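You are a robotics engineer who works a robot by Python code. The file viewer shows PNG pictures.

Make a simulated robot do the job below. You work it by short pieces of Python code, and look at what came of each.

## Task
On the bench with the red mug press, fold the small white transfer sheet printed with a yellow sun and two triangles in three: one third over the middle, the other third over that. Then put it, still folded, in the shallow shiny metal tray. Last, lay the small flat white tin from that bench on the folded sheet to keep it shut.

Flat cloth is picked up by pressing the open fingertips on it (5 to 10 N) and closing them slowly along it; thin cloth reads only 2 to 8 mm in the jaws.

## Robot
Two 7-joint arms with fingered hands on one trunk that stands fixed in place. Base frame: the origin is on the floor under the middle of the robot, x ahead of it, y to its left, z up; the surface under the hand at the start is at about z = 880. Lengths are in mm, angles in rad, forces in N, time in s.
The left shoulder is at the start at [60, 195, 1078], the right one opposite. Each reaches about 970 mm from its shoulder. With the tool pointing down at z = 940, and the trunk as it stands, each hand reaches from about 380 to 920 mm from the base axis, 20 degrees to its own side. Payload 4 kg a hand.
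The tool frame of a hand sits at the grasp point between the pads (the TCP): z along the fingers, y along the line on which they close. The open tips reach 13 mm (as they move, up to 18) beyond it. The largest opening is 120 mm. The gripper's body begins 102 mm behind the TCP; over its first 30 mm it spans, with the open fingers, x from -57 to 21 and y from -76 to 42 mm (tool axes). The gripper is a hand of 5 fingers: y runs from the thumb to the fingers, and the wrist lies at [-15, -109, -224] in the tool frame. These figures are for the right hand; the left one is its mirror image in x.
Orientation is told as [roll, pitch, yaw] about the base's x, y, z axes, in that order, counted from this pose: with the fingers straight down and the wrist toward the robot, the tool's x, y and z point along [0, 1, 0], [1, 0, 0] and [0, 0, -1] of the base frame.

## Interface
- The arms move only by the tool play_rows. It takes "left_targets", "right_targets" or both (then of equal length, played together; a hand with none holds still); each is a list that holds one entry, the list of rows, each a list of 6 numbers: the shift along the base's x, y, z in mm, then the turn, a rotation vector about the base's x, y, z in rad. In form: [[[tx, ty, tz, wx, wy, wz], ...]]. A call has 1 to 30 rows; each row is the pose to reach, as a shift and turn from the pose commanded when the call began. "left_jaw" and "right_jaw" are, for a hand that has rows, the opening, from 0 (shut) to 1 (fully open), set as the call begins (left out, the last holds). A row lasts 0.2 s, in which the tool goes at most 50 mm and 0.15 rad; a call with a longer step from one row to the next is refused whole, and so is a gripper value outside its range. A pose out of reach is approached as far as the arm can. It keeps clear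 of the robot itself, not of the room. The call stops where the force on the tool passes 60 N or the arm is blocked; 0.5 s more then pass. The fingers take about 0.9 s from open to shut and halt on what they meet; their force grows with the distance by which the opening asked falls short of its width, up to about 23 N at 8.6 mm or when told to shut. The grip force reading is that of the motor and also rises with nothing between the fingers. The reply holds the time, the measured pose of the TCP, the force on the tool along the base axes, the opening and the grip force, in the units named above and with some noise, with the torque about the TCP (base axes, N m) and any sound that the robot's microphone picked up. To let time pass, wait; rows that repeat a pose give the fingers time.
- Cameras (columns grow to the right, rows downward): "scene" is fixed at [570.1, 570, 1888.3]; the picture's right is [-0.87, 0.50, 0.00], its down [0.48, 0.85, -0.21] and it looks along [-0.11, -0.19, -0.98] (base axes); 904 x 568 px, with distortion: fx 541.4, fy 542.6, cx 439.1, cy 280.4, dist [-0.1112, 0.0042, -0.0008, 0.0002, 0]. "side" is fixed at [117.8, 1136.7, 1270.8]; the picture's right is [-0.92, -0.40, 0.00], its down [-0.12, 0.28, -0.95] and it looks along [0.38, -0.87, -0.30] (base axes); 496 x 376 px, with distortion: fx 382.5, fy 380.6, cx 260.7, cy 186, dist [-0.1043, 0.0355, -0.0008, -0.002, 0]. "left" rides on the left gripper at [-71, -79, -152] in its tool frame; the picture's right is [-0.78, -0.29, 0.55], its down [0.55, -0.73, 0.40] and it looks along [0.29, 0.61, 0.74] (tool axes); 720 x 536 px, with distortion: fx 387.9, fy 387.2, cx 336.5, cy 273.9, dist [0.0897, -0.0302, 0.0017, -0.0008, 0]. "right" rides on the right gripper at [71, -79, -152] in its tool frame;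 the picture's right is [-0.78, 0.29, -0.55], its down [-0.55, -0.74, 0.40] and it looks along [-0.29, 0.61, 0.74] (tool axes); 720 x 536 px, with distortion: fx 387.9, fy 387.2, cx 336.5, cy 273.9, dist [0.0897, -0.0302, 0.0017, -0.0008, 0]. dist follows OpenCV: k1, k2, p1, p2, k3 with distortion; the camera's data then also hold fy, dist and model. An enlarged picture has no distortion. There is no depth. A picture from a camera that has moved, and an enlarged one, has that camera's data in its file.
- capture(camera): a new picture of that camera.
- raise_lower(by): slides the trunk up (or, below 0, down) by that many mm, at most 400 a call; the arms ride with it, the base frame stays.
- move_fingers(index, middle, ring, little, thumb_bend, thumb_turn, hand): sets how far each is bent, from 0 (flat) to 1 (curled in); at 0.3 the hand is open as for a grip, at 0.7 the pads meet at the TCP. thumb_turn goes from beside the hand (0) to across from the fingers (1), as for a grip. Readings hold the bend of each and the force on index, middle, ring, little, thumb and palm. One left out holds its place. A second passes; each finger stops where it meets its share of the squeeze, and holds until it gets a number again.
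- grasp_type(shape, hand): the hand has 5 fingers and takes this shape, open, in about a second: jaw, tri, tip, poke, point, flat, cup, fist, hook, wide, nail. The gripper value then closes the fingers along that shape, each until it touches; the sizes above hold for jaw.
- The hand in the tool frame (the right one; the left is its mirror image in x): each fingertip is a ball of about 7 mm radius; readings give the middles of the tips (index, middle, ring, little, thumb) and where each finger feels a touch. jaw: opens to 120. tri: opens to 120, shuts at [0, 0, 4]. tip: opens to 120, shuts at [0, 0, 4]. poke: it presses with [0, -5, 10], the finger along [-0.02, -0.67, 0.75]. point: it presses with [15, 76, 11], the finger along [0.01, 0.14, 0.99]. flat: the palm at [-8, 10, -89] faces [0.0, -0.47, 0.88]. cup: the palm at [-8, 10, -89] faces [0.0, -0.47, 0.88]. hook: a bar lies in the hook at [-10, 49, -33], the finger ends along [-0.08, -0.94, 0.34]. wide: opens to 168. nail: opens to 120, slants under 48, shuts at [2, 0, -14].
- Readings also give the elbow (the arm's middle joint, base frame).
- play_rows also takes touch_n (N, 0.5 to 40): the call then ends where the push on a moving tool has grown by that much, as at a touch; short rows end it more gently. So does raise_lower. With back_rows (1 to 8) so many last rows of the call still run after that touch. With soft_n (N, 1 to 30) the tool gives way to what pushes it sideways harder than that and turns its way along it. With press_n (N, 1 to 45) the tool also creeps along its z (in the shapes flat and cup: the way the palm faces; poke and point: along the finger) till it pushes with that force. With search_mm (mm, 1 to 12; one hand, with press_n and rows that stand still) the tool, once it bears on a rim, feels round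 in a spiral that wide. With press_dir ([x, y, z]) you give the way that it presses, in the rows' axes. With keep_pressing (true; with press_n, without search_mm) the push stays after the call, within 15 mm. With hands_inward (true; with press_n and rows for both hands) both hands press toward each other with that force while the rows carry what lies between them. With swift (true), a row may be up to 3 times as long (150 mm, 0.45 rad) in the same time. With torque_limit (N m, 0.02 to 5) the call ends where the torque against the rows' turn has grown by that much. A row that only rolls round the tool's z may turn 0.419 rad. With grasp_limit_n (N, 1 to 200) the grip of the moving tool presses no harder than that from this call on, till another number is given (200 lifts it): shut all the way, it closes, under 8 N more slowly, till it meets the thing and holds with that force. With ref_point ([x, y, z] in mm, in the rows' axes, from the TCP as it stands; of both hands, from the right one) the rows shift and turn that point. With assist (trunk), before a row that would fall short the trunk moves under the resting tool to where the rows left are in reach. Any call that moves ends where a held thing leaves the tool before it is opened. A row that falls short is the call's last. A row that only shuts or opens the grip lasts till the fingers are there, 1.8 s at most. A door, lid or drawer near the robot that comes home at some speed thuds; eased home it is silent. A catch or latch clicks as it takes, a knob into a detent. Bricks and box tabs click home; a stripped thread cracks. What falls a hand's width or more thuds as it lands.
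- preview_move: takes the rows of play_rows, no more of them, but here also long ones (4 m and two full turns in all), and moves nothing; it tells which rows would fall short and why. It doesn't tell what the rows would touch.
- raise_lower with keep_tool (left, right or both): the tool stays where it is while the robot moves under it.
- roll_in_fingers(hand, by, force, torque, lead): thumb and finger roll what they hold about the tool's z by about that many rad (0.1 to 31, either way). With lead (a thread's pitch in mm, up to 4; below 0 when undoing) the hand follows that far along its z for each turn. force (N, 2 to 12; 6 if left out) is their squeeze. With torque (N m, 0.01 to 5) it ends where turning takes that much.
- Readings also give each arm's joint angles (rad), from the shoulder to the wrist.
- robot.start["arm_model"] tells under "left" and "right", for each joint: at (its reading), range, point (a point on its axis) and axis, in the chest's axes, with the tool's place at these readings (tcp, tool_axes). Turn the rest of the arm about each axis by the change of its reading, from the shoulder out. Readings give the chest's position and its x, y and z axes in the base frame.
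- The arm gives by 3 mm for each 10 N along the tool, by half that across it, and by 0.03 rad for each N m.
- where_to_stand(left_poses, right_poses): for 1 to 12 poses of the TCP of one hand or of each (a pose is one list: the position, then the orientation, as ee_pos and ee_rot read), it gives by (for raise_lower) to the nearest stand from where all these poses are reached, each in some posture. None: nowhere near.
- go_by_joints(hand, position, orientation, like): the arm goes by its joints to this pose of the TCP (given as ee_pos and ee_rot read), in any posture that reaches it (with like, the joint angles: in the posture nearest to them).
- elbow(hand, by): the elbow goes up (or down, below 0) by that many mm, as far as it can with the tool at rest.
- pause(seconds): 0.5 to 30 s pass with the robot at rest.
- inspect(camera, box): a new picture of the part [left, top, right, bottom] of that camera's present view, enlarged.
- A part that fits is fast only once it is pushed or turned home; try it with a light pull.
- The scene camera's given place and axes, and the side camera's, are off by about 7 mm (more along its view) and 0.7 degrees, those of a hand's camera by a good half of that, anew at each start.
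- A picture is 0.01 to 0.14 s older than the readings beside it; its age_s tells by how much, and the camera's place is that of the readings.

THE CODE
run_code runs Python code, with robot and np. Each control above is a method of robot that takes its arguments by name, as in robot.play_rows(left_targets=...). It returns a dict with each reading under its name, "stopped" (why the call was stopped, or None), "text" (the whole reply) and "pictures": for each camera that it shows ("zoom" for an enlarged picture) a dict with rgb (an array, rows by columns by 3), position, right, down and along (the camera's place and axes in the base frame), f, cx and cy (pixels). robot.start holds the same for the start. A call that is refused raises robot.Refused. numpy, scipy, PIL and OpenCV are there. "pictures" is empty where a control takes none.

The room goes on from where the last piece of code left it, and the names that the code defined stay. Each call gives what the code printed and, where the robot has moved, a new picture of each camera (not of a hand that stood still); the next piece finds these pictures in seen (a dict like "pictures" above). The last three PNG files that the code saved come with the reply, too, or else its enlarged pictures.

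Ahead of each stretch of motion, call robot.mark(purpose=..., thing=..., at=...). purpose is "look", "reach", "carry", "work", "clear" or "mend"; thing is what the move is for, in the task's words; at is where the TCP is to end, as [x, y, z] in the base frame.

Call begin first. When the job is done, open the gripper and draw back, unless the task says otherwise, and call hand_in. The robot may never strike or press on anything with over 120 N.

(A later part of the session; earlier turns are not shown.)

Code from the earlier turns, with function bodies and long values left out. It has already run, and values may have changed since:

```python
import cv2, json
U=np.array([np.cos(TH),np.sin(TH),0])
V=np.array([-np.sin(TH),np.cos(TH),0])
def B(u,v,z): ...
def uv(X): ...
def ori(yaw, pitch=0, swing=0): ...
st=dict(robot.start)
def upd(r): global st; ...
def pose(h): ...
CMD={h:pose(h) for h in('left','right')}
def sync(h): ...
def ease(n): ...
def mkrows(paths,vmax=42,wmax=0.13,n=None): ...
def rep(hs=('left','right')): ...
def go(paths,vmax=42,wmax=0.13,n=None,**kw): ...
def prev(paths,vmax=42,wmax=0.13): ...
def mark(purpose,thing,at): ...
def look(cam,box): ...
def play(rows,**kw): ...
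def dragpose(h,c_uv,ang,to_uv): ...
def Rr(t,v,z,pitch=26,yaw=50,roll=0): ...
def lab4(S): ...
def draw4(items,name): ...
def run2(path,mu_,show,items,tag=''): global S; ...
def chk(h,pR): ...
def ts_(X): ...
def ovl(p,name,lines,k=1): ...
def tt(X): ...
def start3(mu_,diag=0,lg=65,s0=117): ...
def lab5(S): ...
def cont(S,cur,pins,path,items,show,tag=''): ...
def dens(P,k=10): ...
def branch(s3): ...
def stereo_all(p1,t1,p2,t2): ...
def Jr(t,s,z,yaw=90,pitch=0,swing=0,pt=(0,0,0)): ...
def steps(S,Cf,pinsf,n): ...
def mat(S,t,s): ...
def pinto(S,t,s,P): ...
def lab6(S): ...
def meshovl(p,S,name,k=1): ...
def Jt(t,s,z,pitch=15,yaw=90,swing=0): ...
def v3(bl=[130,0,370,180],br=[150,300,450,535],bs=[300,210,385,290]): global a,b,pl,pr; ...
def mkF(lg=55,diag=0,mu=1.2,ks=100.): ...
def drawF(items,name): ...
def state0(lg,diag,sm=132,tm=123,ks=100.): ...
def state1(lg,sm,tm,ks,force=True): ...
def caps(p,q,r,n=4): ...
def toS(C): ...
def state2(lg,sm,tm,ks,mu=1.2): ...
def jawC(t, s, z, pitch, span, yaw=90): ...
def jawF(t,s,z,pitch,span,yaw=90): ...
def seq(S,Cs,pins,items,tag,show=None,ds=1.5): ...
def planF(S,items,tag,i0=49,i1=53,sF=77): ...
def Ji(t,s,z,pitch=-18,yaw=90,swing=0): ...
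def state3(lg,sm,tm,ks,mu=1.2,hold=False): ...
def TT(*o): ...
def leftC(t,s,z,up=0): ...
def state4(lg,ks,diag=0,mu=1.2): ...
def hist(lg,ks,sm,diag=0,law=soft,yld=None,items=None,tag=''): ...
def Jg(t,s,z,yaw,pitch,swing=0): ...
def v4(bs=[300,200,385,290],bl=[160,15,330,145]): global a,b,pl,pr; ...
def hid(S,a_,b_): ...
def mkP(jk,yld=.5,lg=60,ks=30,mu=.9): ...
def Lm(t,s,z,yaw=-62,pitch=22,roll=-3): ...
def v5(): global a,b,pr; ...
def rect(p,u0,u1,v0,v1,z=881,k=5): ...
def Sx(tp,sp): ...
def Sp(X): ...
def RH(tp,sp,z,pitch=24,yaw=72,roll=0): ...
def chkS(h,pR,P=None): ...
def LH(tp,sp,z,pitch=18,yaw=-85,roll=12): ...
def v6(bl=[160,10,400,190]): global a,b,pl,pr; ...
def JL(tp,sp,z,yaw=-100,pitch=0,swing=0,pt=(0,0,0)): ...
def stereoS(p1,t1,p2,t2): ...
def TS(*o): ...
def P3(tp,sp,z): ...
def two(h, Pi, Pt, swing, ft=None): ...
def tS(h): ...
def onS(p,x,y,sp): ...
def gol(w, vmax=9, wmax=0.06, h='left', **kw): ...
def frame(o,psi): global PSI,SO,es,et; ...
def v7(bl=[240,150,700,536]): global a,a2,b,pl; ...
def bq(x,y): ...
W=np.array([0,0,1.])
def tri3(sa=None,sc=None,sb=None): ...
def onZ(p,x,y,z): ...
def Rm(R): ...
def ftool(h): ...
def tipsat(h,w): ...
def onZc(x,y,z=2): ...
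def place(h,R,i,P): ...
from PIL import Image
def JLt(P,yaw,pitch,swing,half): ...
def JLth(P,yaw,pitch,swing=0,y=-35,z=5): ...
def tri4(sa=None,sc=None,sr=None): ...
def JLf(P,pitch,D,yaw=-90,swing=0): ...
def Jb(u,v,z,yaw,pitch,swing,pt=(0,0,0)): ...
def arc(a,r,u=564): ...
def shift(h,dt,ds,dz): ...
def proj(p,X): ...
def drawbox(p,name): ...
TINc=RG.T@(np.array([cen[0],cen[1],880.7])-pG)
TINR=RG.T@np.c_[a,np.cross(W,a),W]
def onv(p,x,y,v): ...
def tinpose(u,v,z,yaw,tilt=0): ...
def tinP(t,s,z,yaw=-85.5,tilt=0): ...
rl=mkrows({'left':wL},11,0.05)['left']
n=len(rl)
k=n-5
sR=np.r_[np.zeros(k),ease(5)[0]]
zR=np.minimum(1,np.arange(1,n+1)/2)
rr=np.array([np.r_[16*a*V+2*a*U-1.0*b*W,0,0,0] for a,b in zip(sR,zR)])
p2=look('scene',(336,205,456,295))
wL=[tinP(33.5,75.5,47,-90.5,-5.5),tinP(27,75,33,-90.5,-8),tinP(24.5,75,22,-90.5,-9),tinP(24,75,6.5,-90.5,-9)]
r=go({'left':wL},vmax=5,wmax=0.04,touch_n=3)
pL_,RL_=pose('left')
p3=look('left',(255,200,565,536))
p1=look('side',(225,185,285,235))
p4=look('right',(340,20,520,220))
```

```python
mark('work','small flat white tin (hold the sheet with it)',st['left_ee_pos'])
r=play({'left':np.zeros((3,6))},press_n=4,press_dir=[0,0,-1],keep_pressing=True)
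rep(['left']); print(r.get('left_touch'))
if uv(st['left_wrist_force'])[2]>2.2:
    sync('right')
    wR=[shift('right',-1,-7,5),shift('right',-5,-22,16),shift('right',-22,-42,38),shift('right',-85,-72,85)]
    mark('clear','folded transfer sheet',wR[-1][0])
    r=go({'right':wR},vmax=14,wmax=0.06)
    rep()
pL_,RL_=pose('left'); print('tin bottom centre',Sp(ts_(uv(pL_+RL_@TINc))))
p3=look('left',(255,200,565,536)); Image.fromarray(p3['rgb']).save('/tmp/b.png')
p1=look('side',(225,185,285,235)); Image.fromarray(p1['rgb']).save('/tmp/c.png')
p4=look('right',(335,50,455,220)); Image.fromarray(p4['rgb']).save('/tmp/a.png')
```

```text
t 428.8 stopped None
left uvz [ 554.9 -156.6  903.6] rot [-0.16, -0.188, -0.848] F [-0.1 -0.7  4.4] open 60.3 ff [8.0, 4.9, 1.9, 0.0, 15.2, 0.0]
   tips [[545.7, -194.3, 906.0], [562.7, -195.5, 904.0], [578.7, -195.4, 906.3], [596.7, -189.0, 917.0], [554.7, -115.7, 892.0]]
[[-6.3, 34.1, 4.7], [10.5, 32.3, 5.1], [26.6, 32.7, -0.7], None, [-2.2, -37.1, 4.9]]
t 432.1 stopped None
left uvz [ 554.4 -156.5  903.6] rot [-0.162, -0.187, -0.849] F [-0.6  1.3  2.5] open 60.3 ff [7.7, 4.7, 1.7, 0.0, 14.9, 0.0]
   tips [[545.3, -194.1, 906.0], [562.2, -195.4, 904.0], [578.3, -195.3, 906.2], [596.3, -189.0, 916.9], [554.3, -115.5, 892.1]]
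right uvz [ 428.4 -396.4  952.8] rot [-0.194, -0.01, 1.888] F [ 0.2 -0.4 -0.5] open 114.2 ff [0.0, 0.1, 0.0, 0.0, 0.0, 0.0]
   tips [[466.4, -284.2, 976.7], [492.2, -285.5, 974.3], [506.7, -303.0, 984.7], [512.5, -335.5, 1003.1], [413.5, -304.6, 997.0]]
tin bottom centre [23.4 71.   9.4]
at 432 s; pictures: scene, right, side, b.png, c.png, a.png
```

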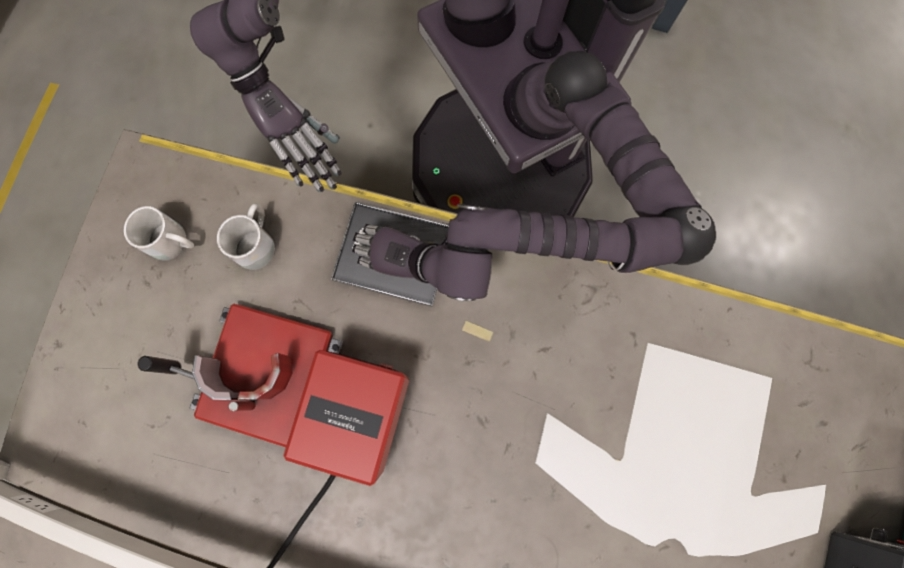

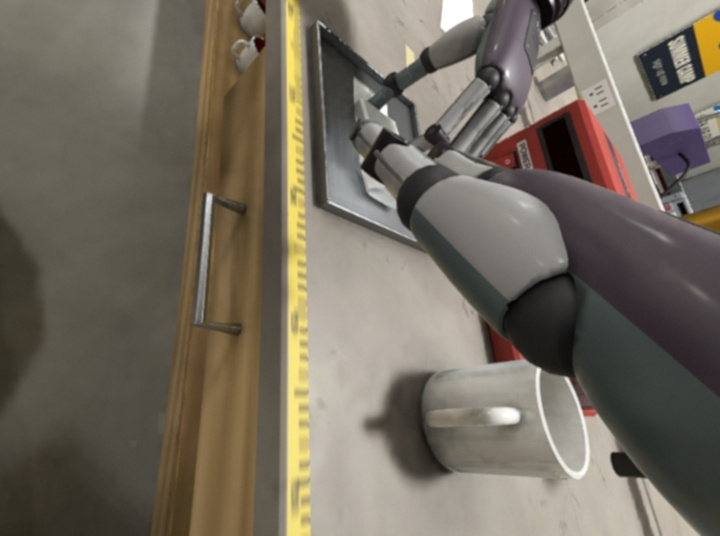

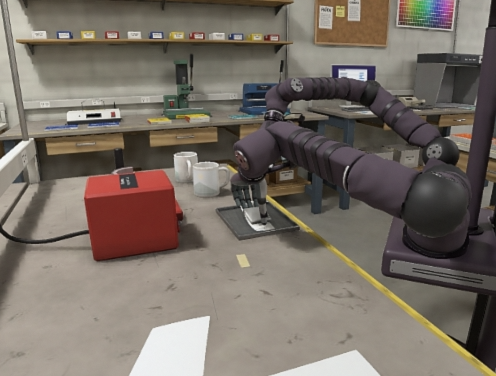

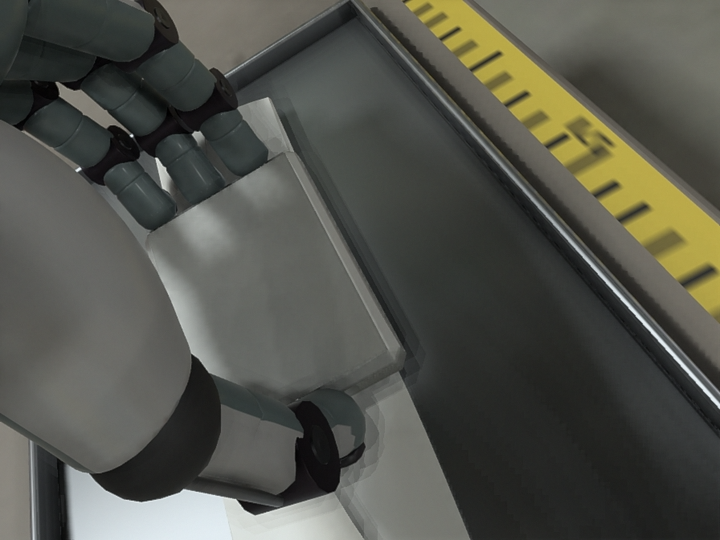

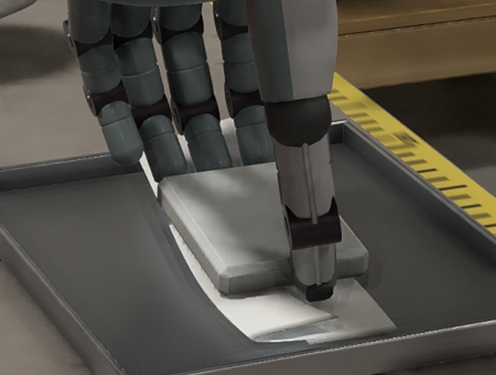

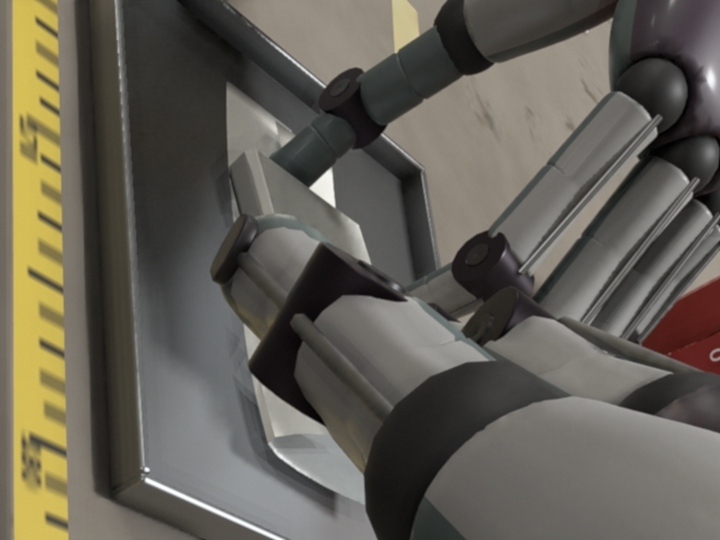

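```python
sync('left')
pL_,RL_=pose('left'); Rt=RL_@TINR; a=Rt[:,0]; yaw=np.degrees(np.arctan2(a@V,a@U)); tilt=np.degrees(np.arcsin(-a[2])); roll=np.degrees(np.arcsin(Rt[2,1])); print(yaw,tilt,roll)
piv=pL_+RL_@TINc-32.5*a; print(Sp(ts_(uv(piv))))
ah=np.cos(np.radians(yaw))*U+np.sin(np.radians(yaw))*V
cf=uv(piv+32.5*ah)
w=tinpose(cf[0],cf[1],cf[2]-0.3,yaw,0); print(cf,uv(w[0]))
mark('carry','small flat white tin (lay it flat on the sheet)',w[0])
r=go({'left':[w]},n=6,vmax=5,wmax=0.04,press_n=2.5,press_dir=[0,0,-1])
rep(['left']); print(tS('left'),r.get('left_touch'))
pL_,RL_=pose('left'); print('tin bottom centre',Sp(ts_(uv(pL_+RL_@TINc))))
p3=look('left',(255,200,565,536)); Image.fromarray(p3['rgb']).save('/tmp/b.png')
p1=look('side',(225,185,285,235)); Image.fromarray(p1['rgb']).save('/tmp/c.png')
p4=look('right',(335,50,455,220)); Image.fromarray(p4['rgb']).save('/tmp/a.png')
```

```text
-90.47147552760913 -9.064076605386106 -0.04093632716932752
[ 23.6 103.1   4.3]
[ 559.4 -158.4  884.3] [ 554.4 -159.1  898.2]
t 433.7 stopped None
left uvz [ 554.5 -157.5  899. ] rot [-0.171, -0.036, -0.849] F [-0.6 -0.1 -0.9] open 60.3 ff [7.9, 4.8, 1.7, 0.0, 14.3, 0.0]
   tips [[545.3, -195.1, 895.7], [562.3, -196.0, 893.5], [578.3, -196.4, 895.7], [596.3, -191.7, 907.3], [554.4, -115.3, 893.8]]
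[[9.3, 33.9, 15.7], [26.3, 33.0, 13.5], [42.3, 32.6, 15.7], [60.3, 37.3, 27.3], [18.4, 113.7, 13.8]] [[-6.4, 34.0, 5.0], [11.8, 33.0, 4.2], [27.3, 32.3, -0.1], None, [-2.4, -36.8, 4.3]]
tin bottom centre [23.4 72.1  4.8]
at 434 s; pictures: scene, left, side, b.png, c.png, a.png
```

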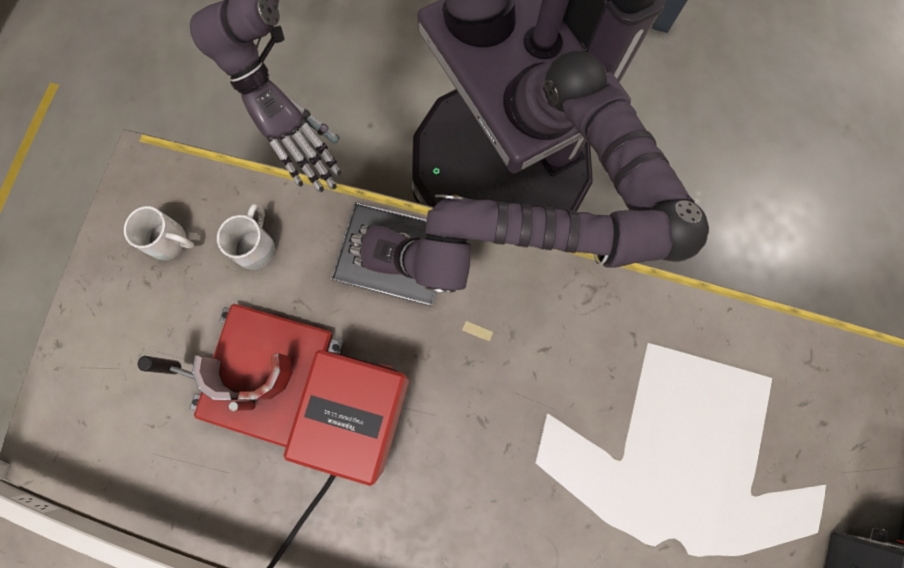

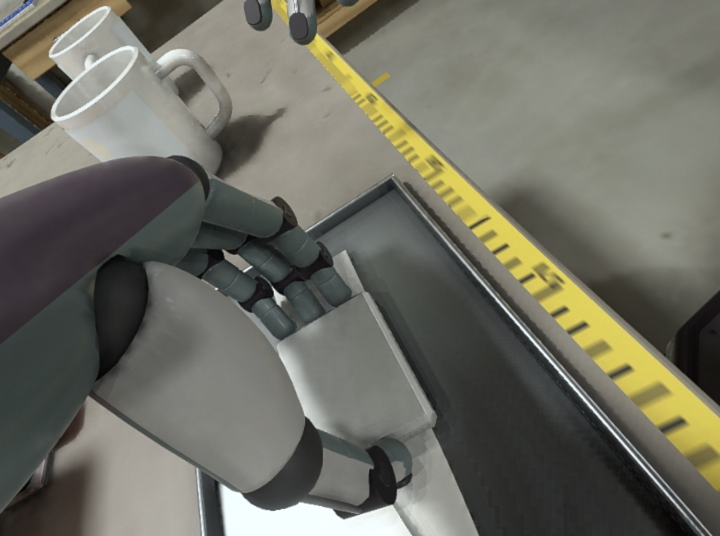

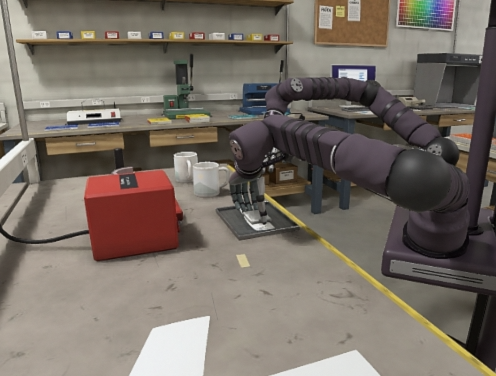

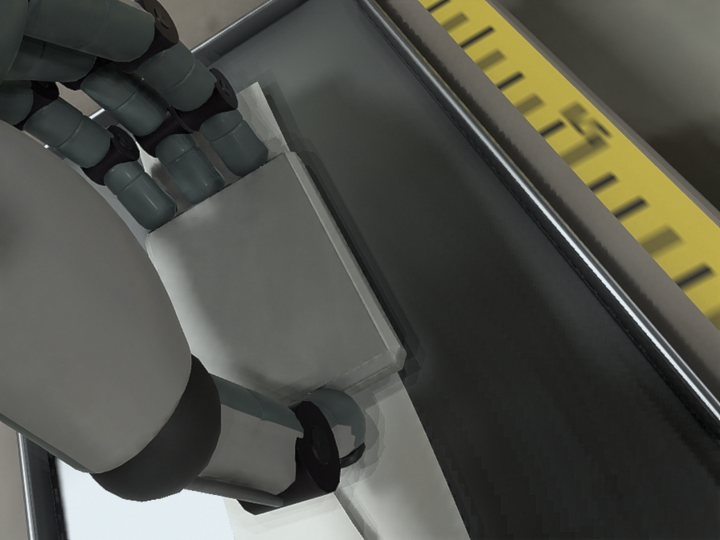

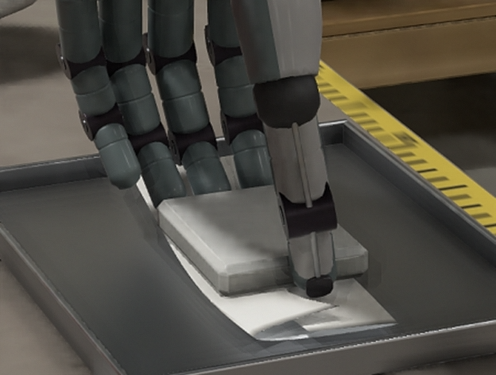

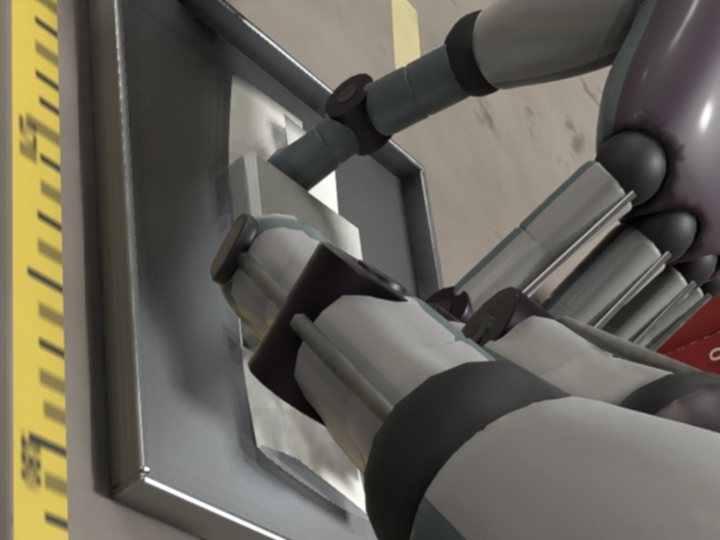

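```python
sync('left')
p,R=CMD['left']
wL=[(p+22*W,R),(p+60*W+8*V,R),(B(540,-60,1010),ori(-90,10,-6)),(B(510,60,1030),ori(-88,18,0))]
prev({'left':wL},vmax=24)
rows=mkrows({'left':wL},22,0.08)['left']
rows=np.vstack([np.zeros((2,6)),[np.r_[1.5*W,0,0,0]],rows]); print([np.round(uv(x[:3]),1).tolist() for x in rows])
mark('clear','small flat white tin',wL[-1][0])
r=play({'left':rows},left_jaw=0.7)
rep()
p2=look('scene',(322,190,466,316)); Image.fromarray(p2['rgb']).save('/tmp/a.png')
p1=look('side',(212,190,304,250)); Image.fromarray(p1['rgb']).save('/tmp/b.png')
```

```text
15 every row is in reach
left fingertips at the last pose, as now bent (base frame): [[343.0, 373.0, 1036.0], [354.0, 386.0, 1036.0], [364.0, 399.0, 1041.0], [367.0, 416.0, 1053.0], [290.0, 428.0, 1013.0]]
[[0.0, 0.0, 0.0], [0.0, 0.0, 0.0], [0.0, 0.0, 1.5], [0.0, 0.0, 7.0], [0.0, 0.0, 21.0], [-0.0, 2.4, 41.7], [-0.0, 8.8, 61.6], [-1.5, 22.5, 77.2], [-4.1, 39.9, 88.6], [-7.3, 58.5, 97.6], [-10.8, 77.8, 104.9], [-14.5, 97.5, 111.0], [-18.6, 117.4, 116.2], [-23.1, 137.3, 121.0], [-28.0, 157.3, 125.1], [-33.2, 177.3, 128.2], [-38.8, 197.4, 130.3], [-42.6, 210.8, 130.9], [-44.5, 217.5, 131.0]]
t 438.8 stopped None
left uvz [ 511.2   58.1 1031.3] rot [0.002, -0.312, -0.746] F [ 1.1  0.6 -0.6] open 83.1 ff [0.1, 0.1, 0.0, 0.0, 0.0, 0.0]
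   tips [[506.7, 10.0, 1043.4], [523.4, 10.2, 1043.0], [540.0, 11.8, 1046.5], [555.7, 15.1, 1061.8], [509.6, 104.5, 1011.9]]
right uvz [ 428.5 -396.5  952.8] rot [-0.192, -0.01, 1.888] F [-0.2 -1.2  0.1] open 114.2 ff [0.1, 0.0, 0.1, 0.0, 0.1, 0.0]
   tips [[466.6, -284.4, 976.7], [492.4, -285.7, 974.3], [506.9, -303.2, 984.7], [512.7, -335.7, 1003.0], [413.7, -304.7, 997.1]]
at 439 s; pictures: scene, left, side, a.png, b.png
```

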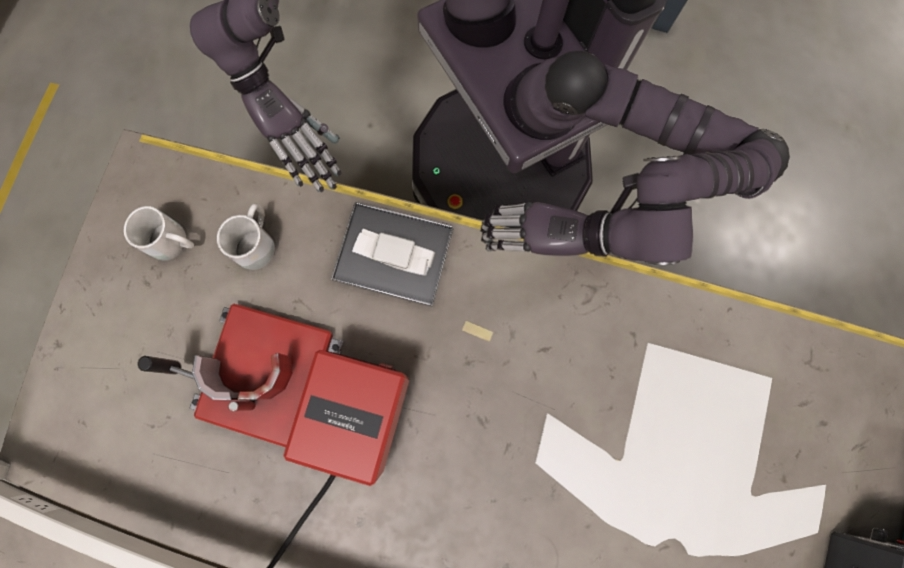

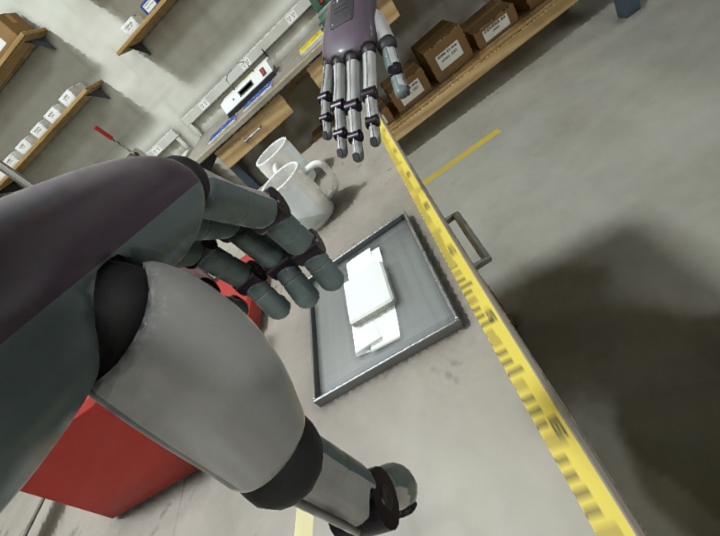

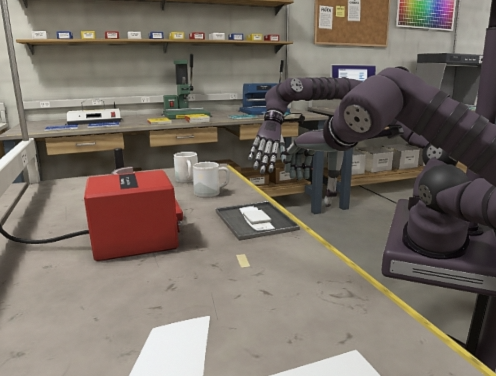

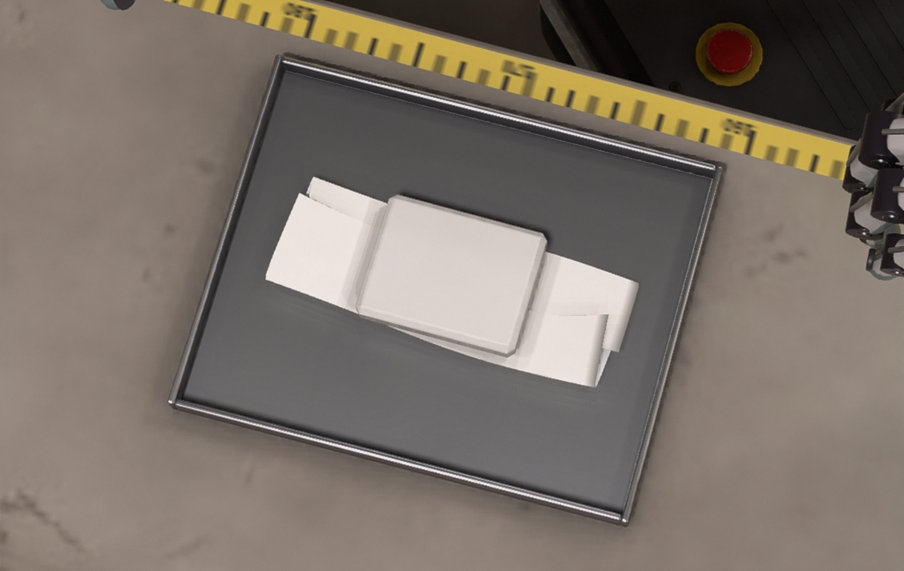

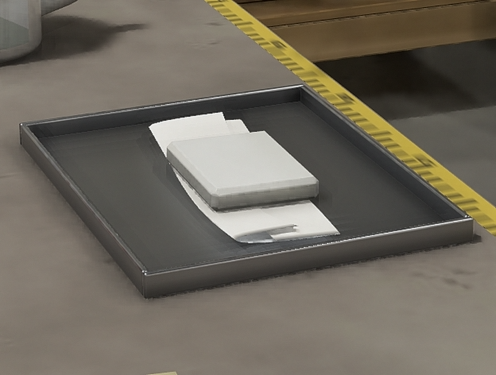

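```python
p2=look('scene',(345,222,440,284)); p1=look('side',(232,200,286,236)); p3=look('left',(320,232,430,370))
print('V right',TS((look('scene',(322,190,466,316)),314,177),(look('side',(212,190,304,250)),241,120)))
a0=robot.start['pictures']['scene']['rgb']; a1=robot.capture(camera='scene')['pictures']['scene']['rgb']
d=np.abs(cv2.GaussianBlur(a0,(3,3),0).astype(float)-cv2.GaussianBlur(a1,(3,3),0).astype(float)).mean(2)
Image.fromarray(np.concatenate([a0,np.repeat(np.clip(d*3,0,255).astype(np.uint8)[...,None],3,2)],0)).save('/tmp/a.png')
Image.fromarray(rect(p2,520,600,-245,-65,z=886,k=5)).save('/tmp/b.png')
Image.fromarray(np.concatenate([cv2.resize(p1['rgb'],(714,540)),cv2.resize(p3['rgb'],(720,540))],1)).save('/tmp/c.png')
```

```text
V right ([-5.5, 1.3, 6.1], [0.7, 0.7])
at 439 s; pictures: a.png, b.png, c.png
```

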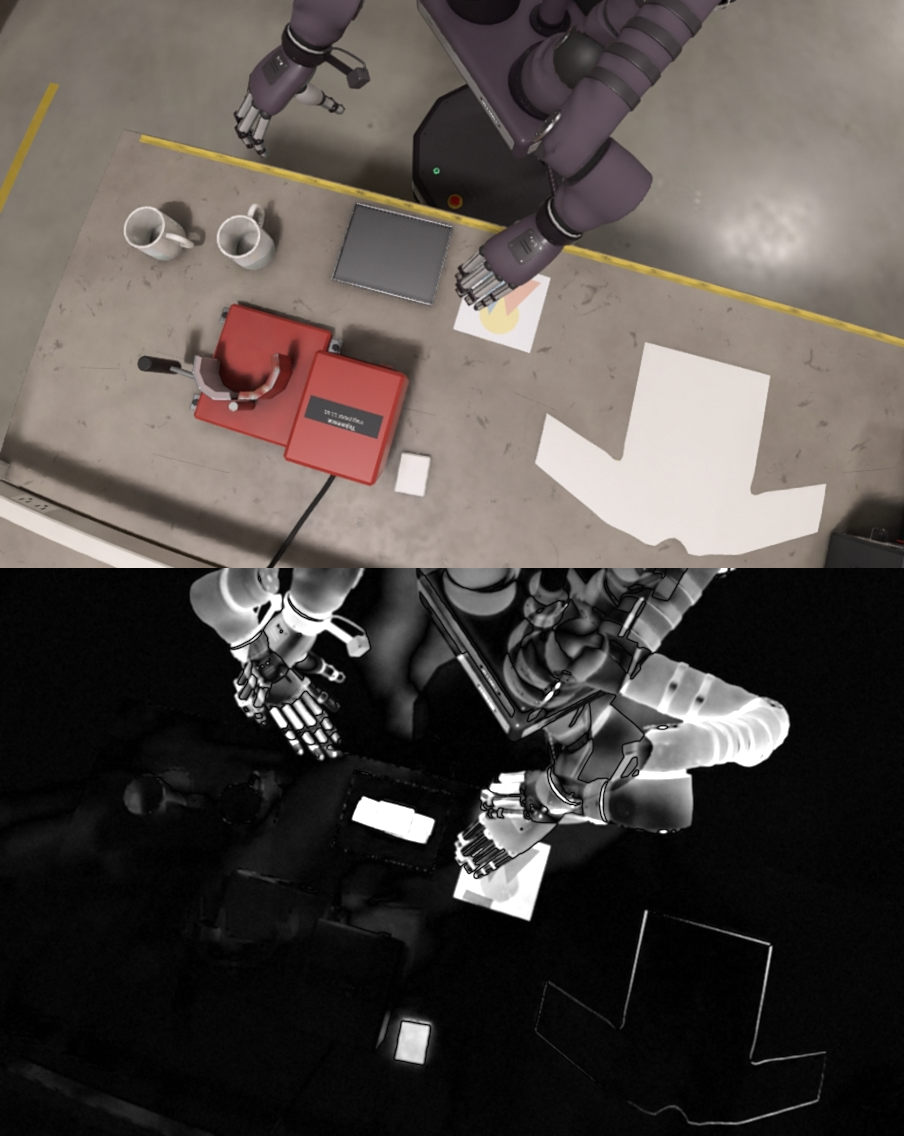

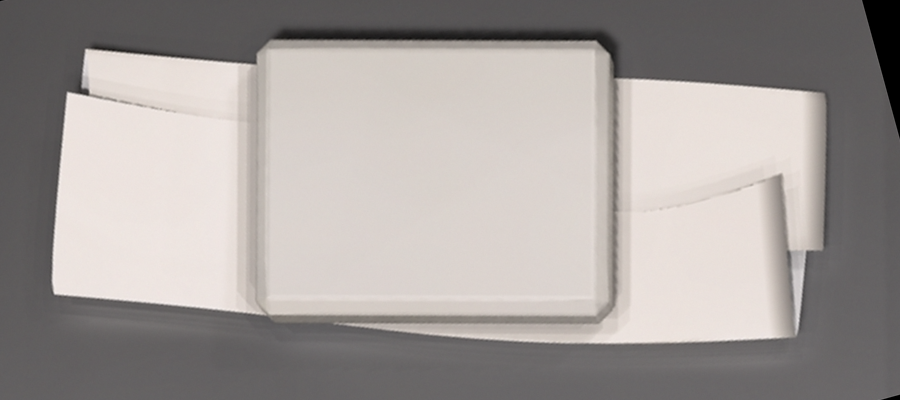

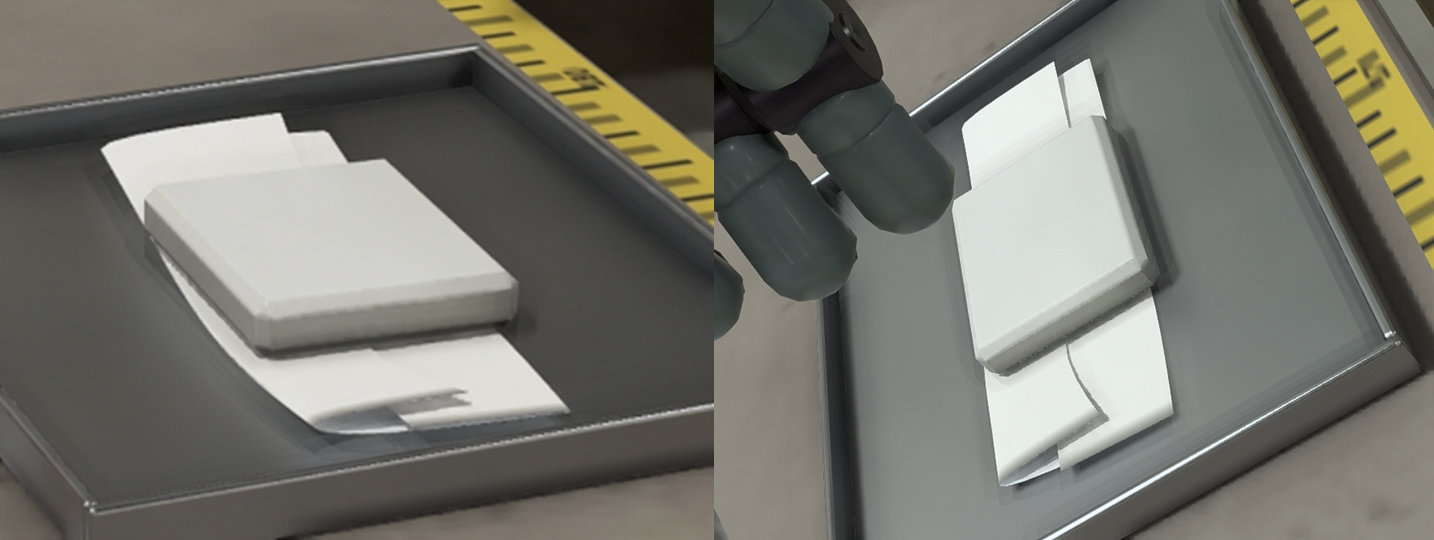

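```python
b0=look('scene',(345,222,440,284))
r=upd(robot.pause(seconds=2))
b1=look('scene',(345,222,440,284)); s1=look('side',(232,200,286,236))
d=np.abs(cv2.GaussianBlur(b0['rgb'],(9,9),0).astype(float)-cv2.GaussianBlur(b1['rgb'],(9,9),0).astype(float)).mean(2); print('max diff',d.max().round(1),'share>25',(d>25).mean())
Image.fromarray(b1['rgb']).save('/tmp/a.png'); rep()
```

```text
max diff 1.3 share>25 0.0
t 440.8 stopped None
left uvz [ 511.2   58.2 1031.2] rot [0.0, -0.31, -0.744] F [-0.3  0.1 -1.1] open 83.1 ff [0.0, 0.0, 0.0, 0.0, 0.0, 0.1]
   tips [[506.8, 10.0, 1043.2], [523.5, 10.3, 1042.8], [540.0, 11.9, 1046.3], [555.8, 15.2, 1061.5], [509.4, 104.6, 1011.9]]
right uvz [ 428.5 -396.4  952.7] rot [-0.192, -0.01, 1.888] F [ 0.3 -0.1 -0.1] open 114.2 ff [0.0, 0.0, 0.0, 0.0, 0.0, 0.0]
   tips [[466.6, -284.2, 976.6], [492.4, -285.5, 974.2], [506.9, -303.1, 984.6], [512.7, -335.5, 1002.9], [413.7, -304.6, 997.0]]
at 441 s; pictures: scene, side, a.png
```

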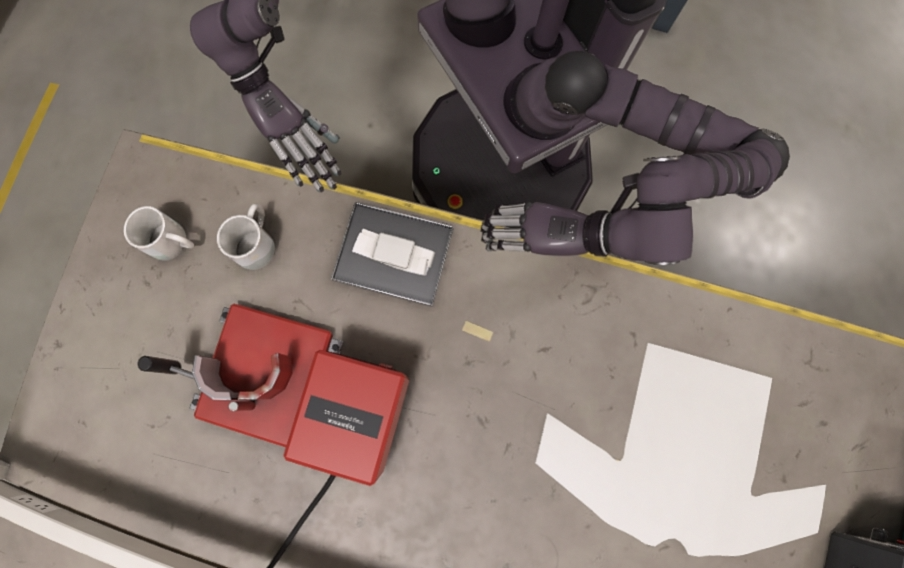

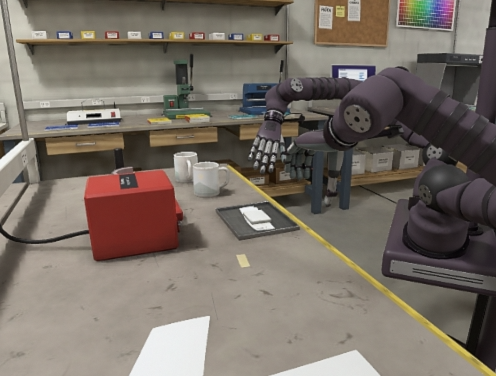

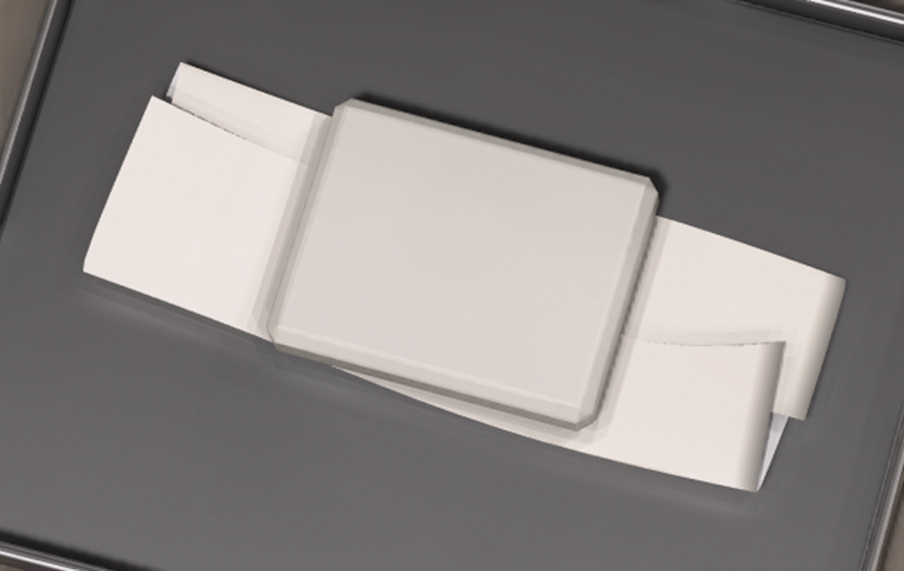

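Request:
hand_in()

```text
Handed in.
```

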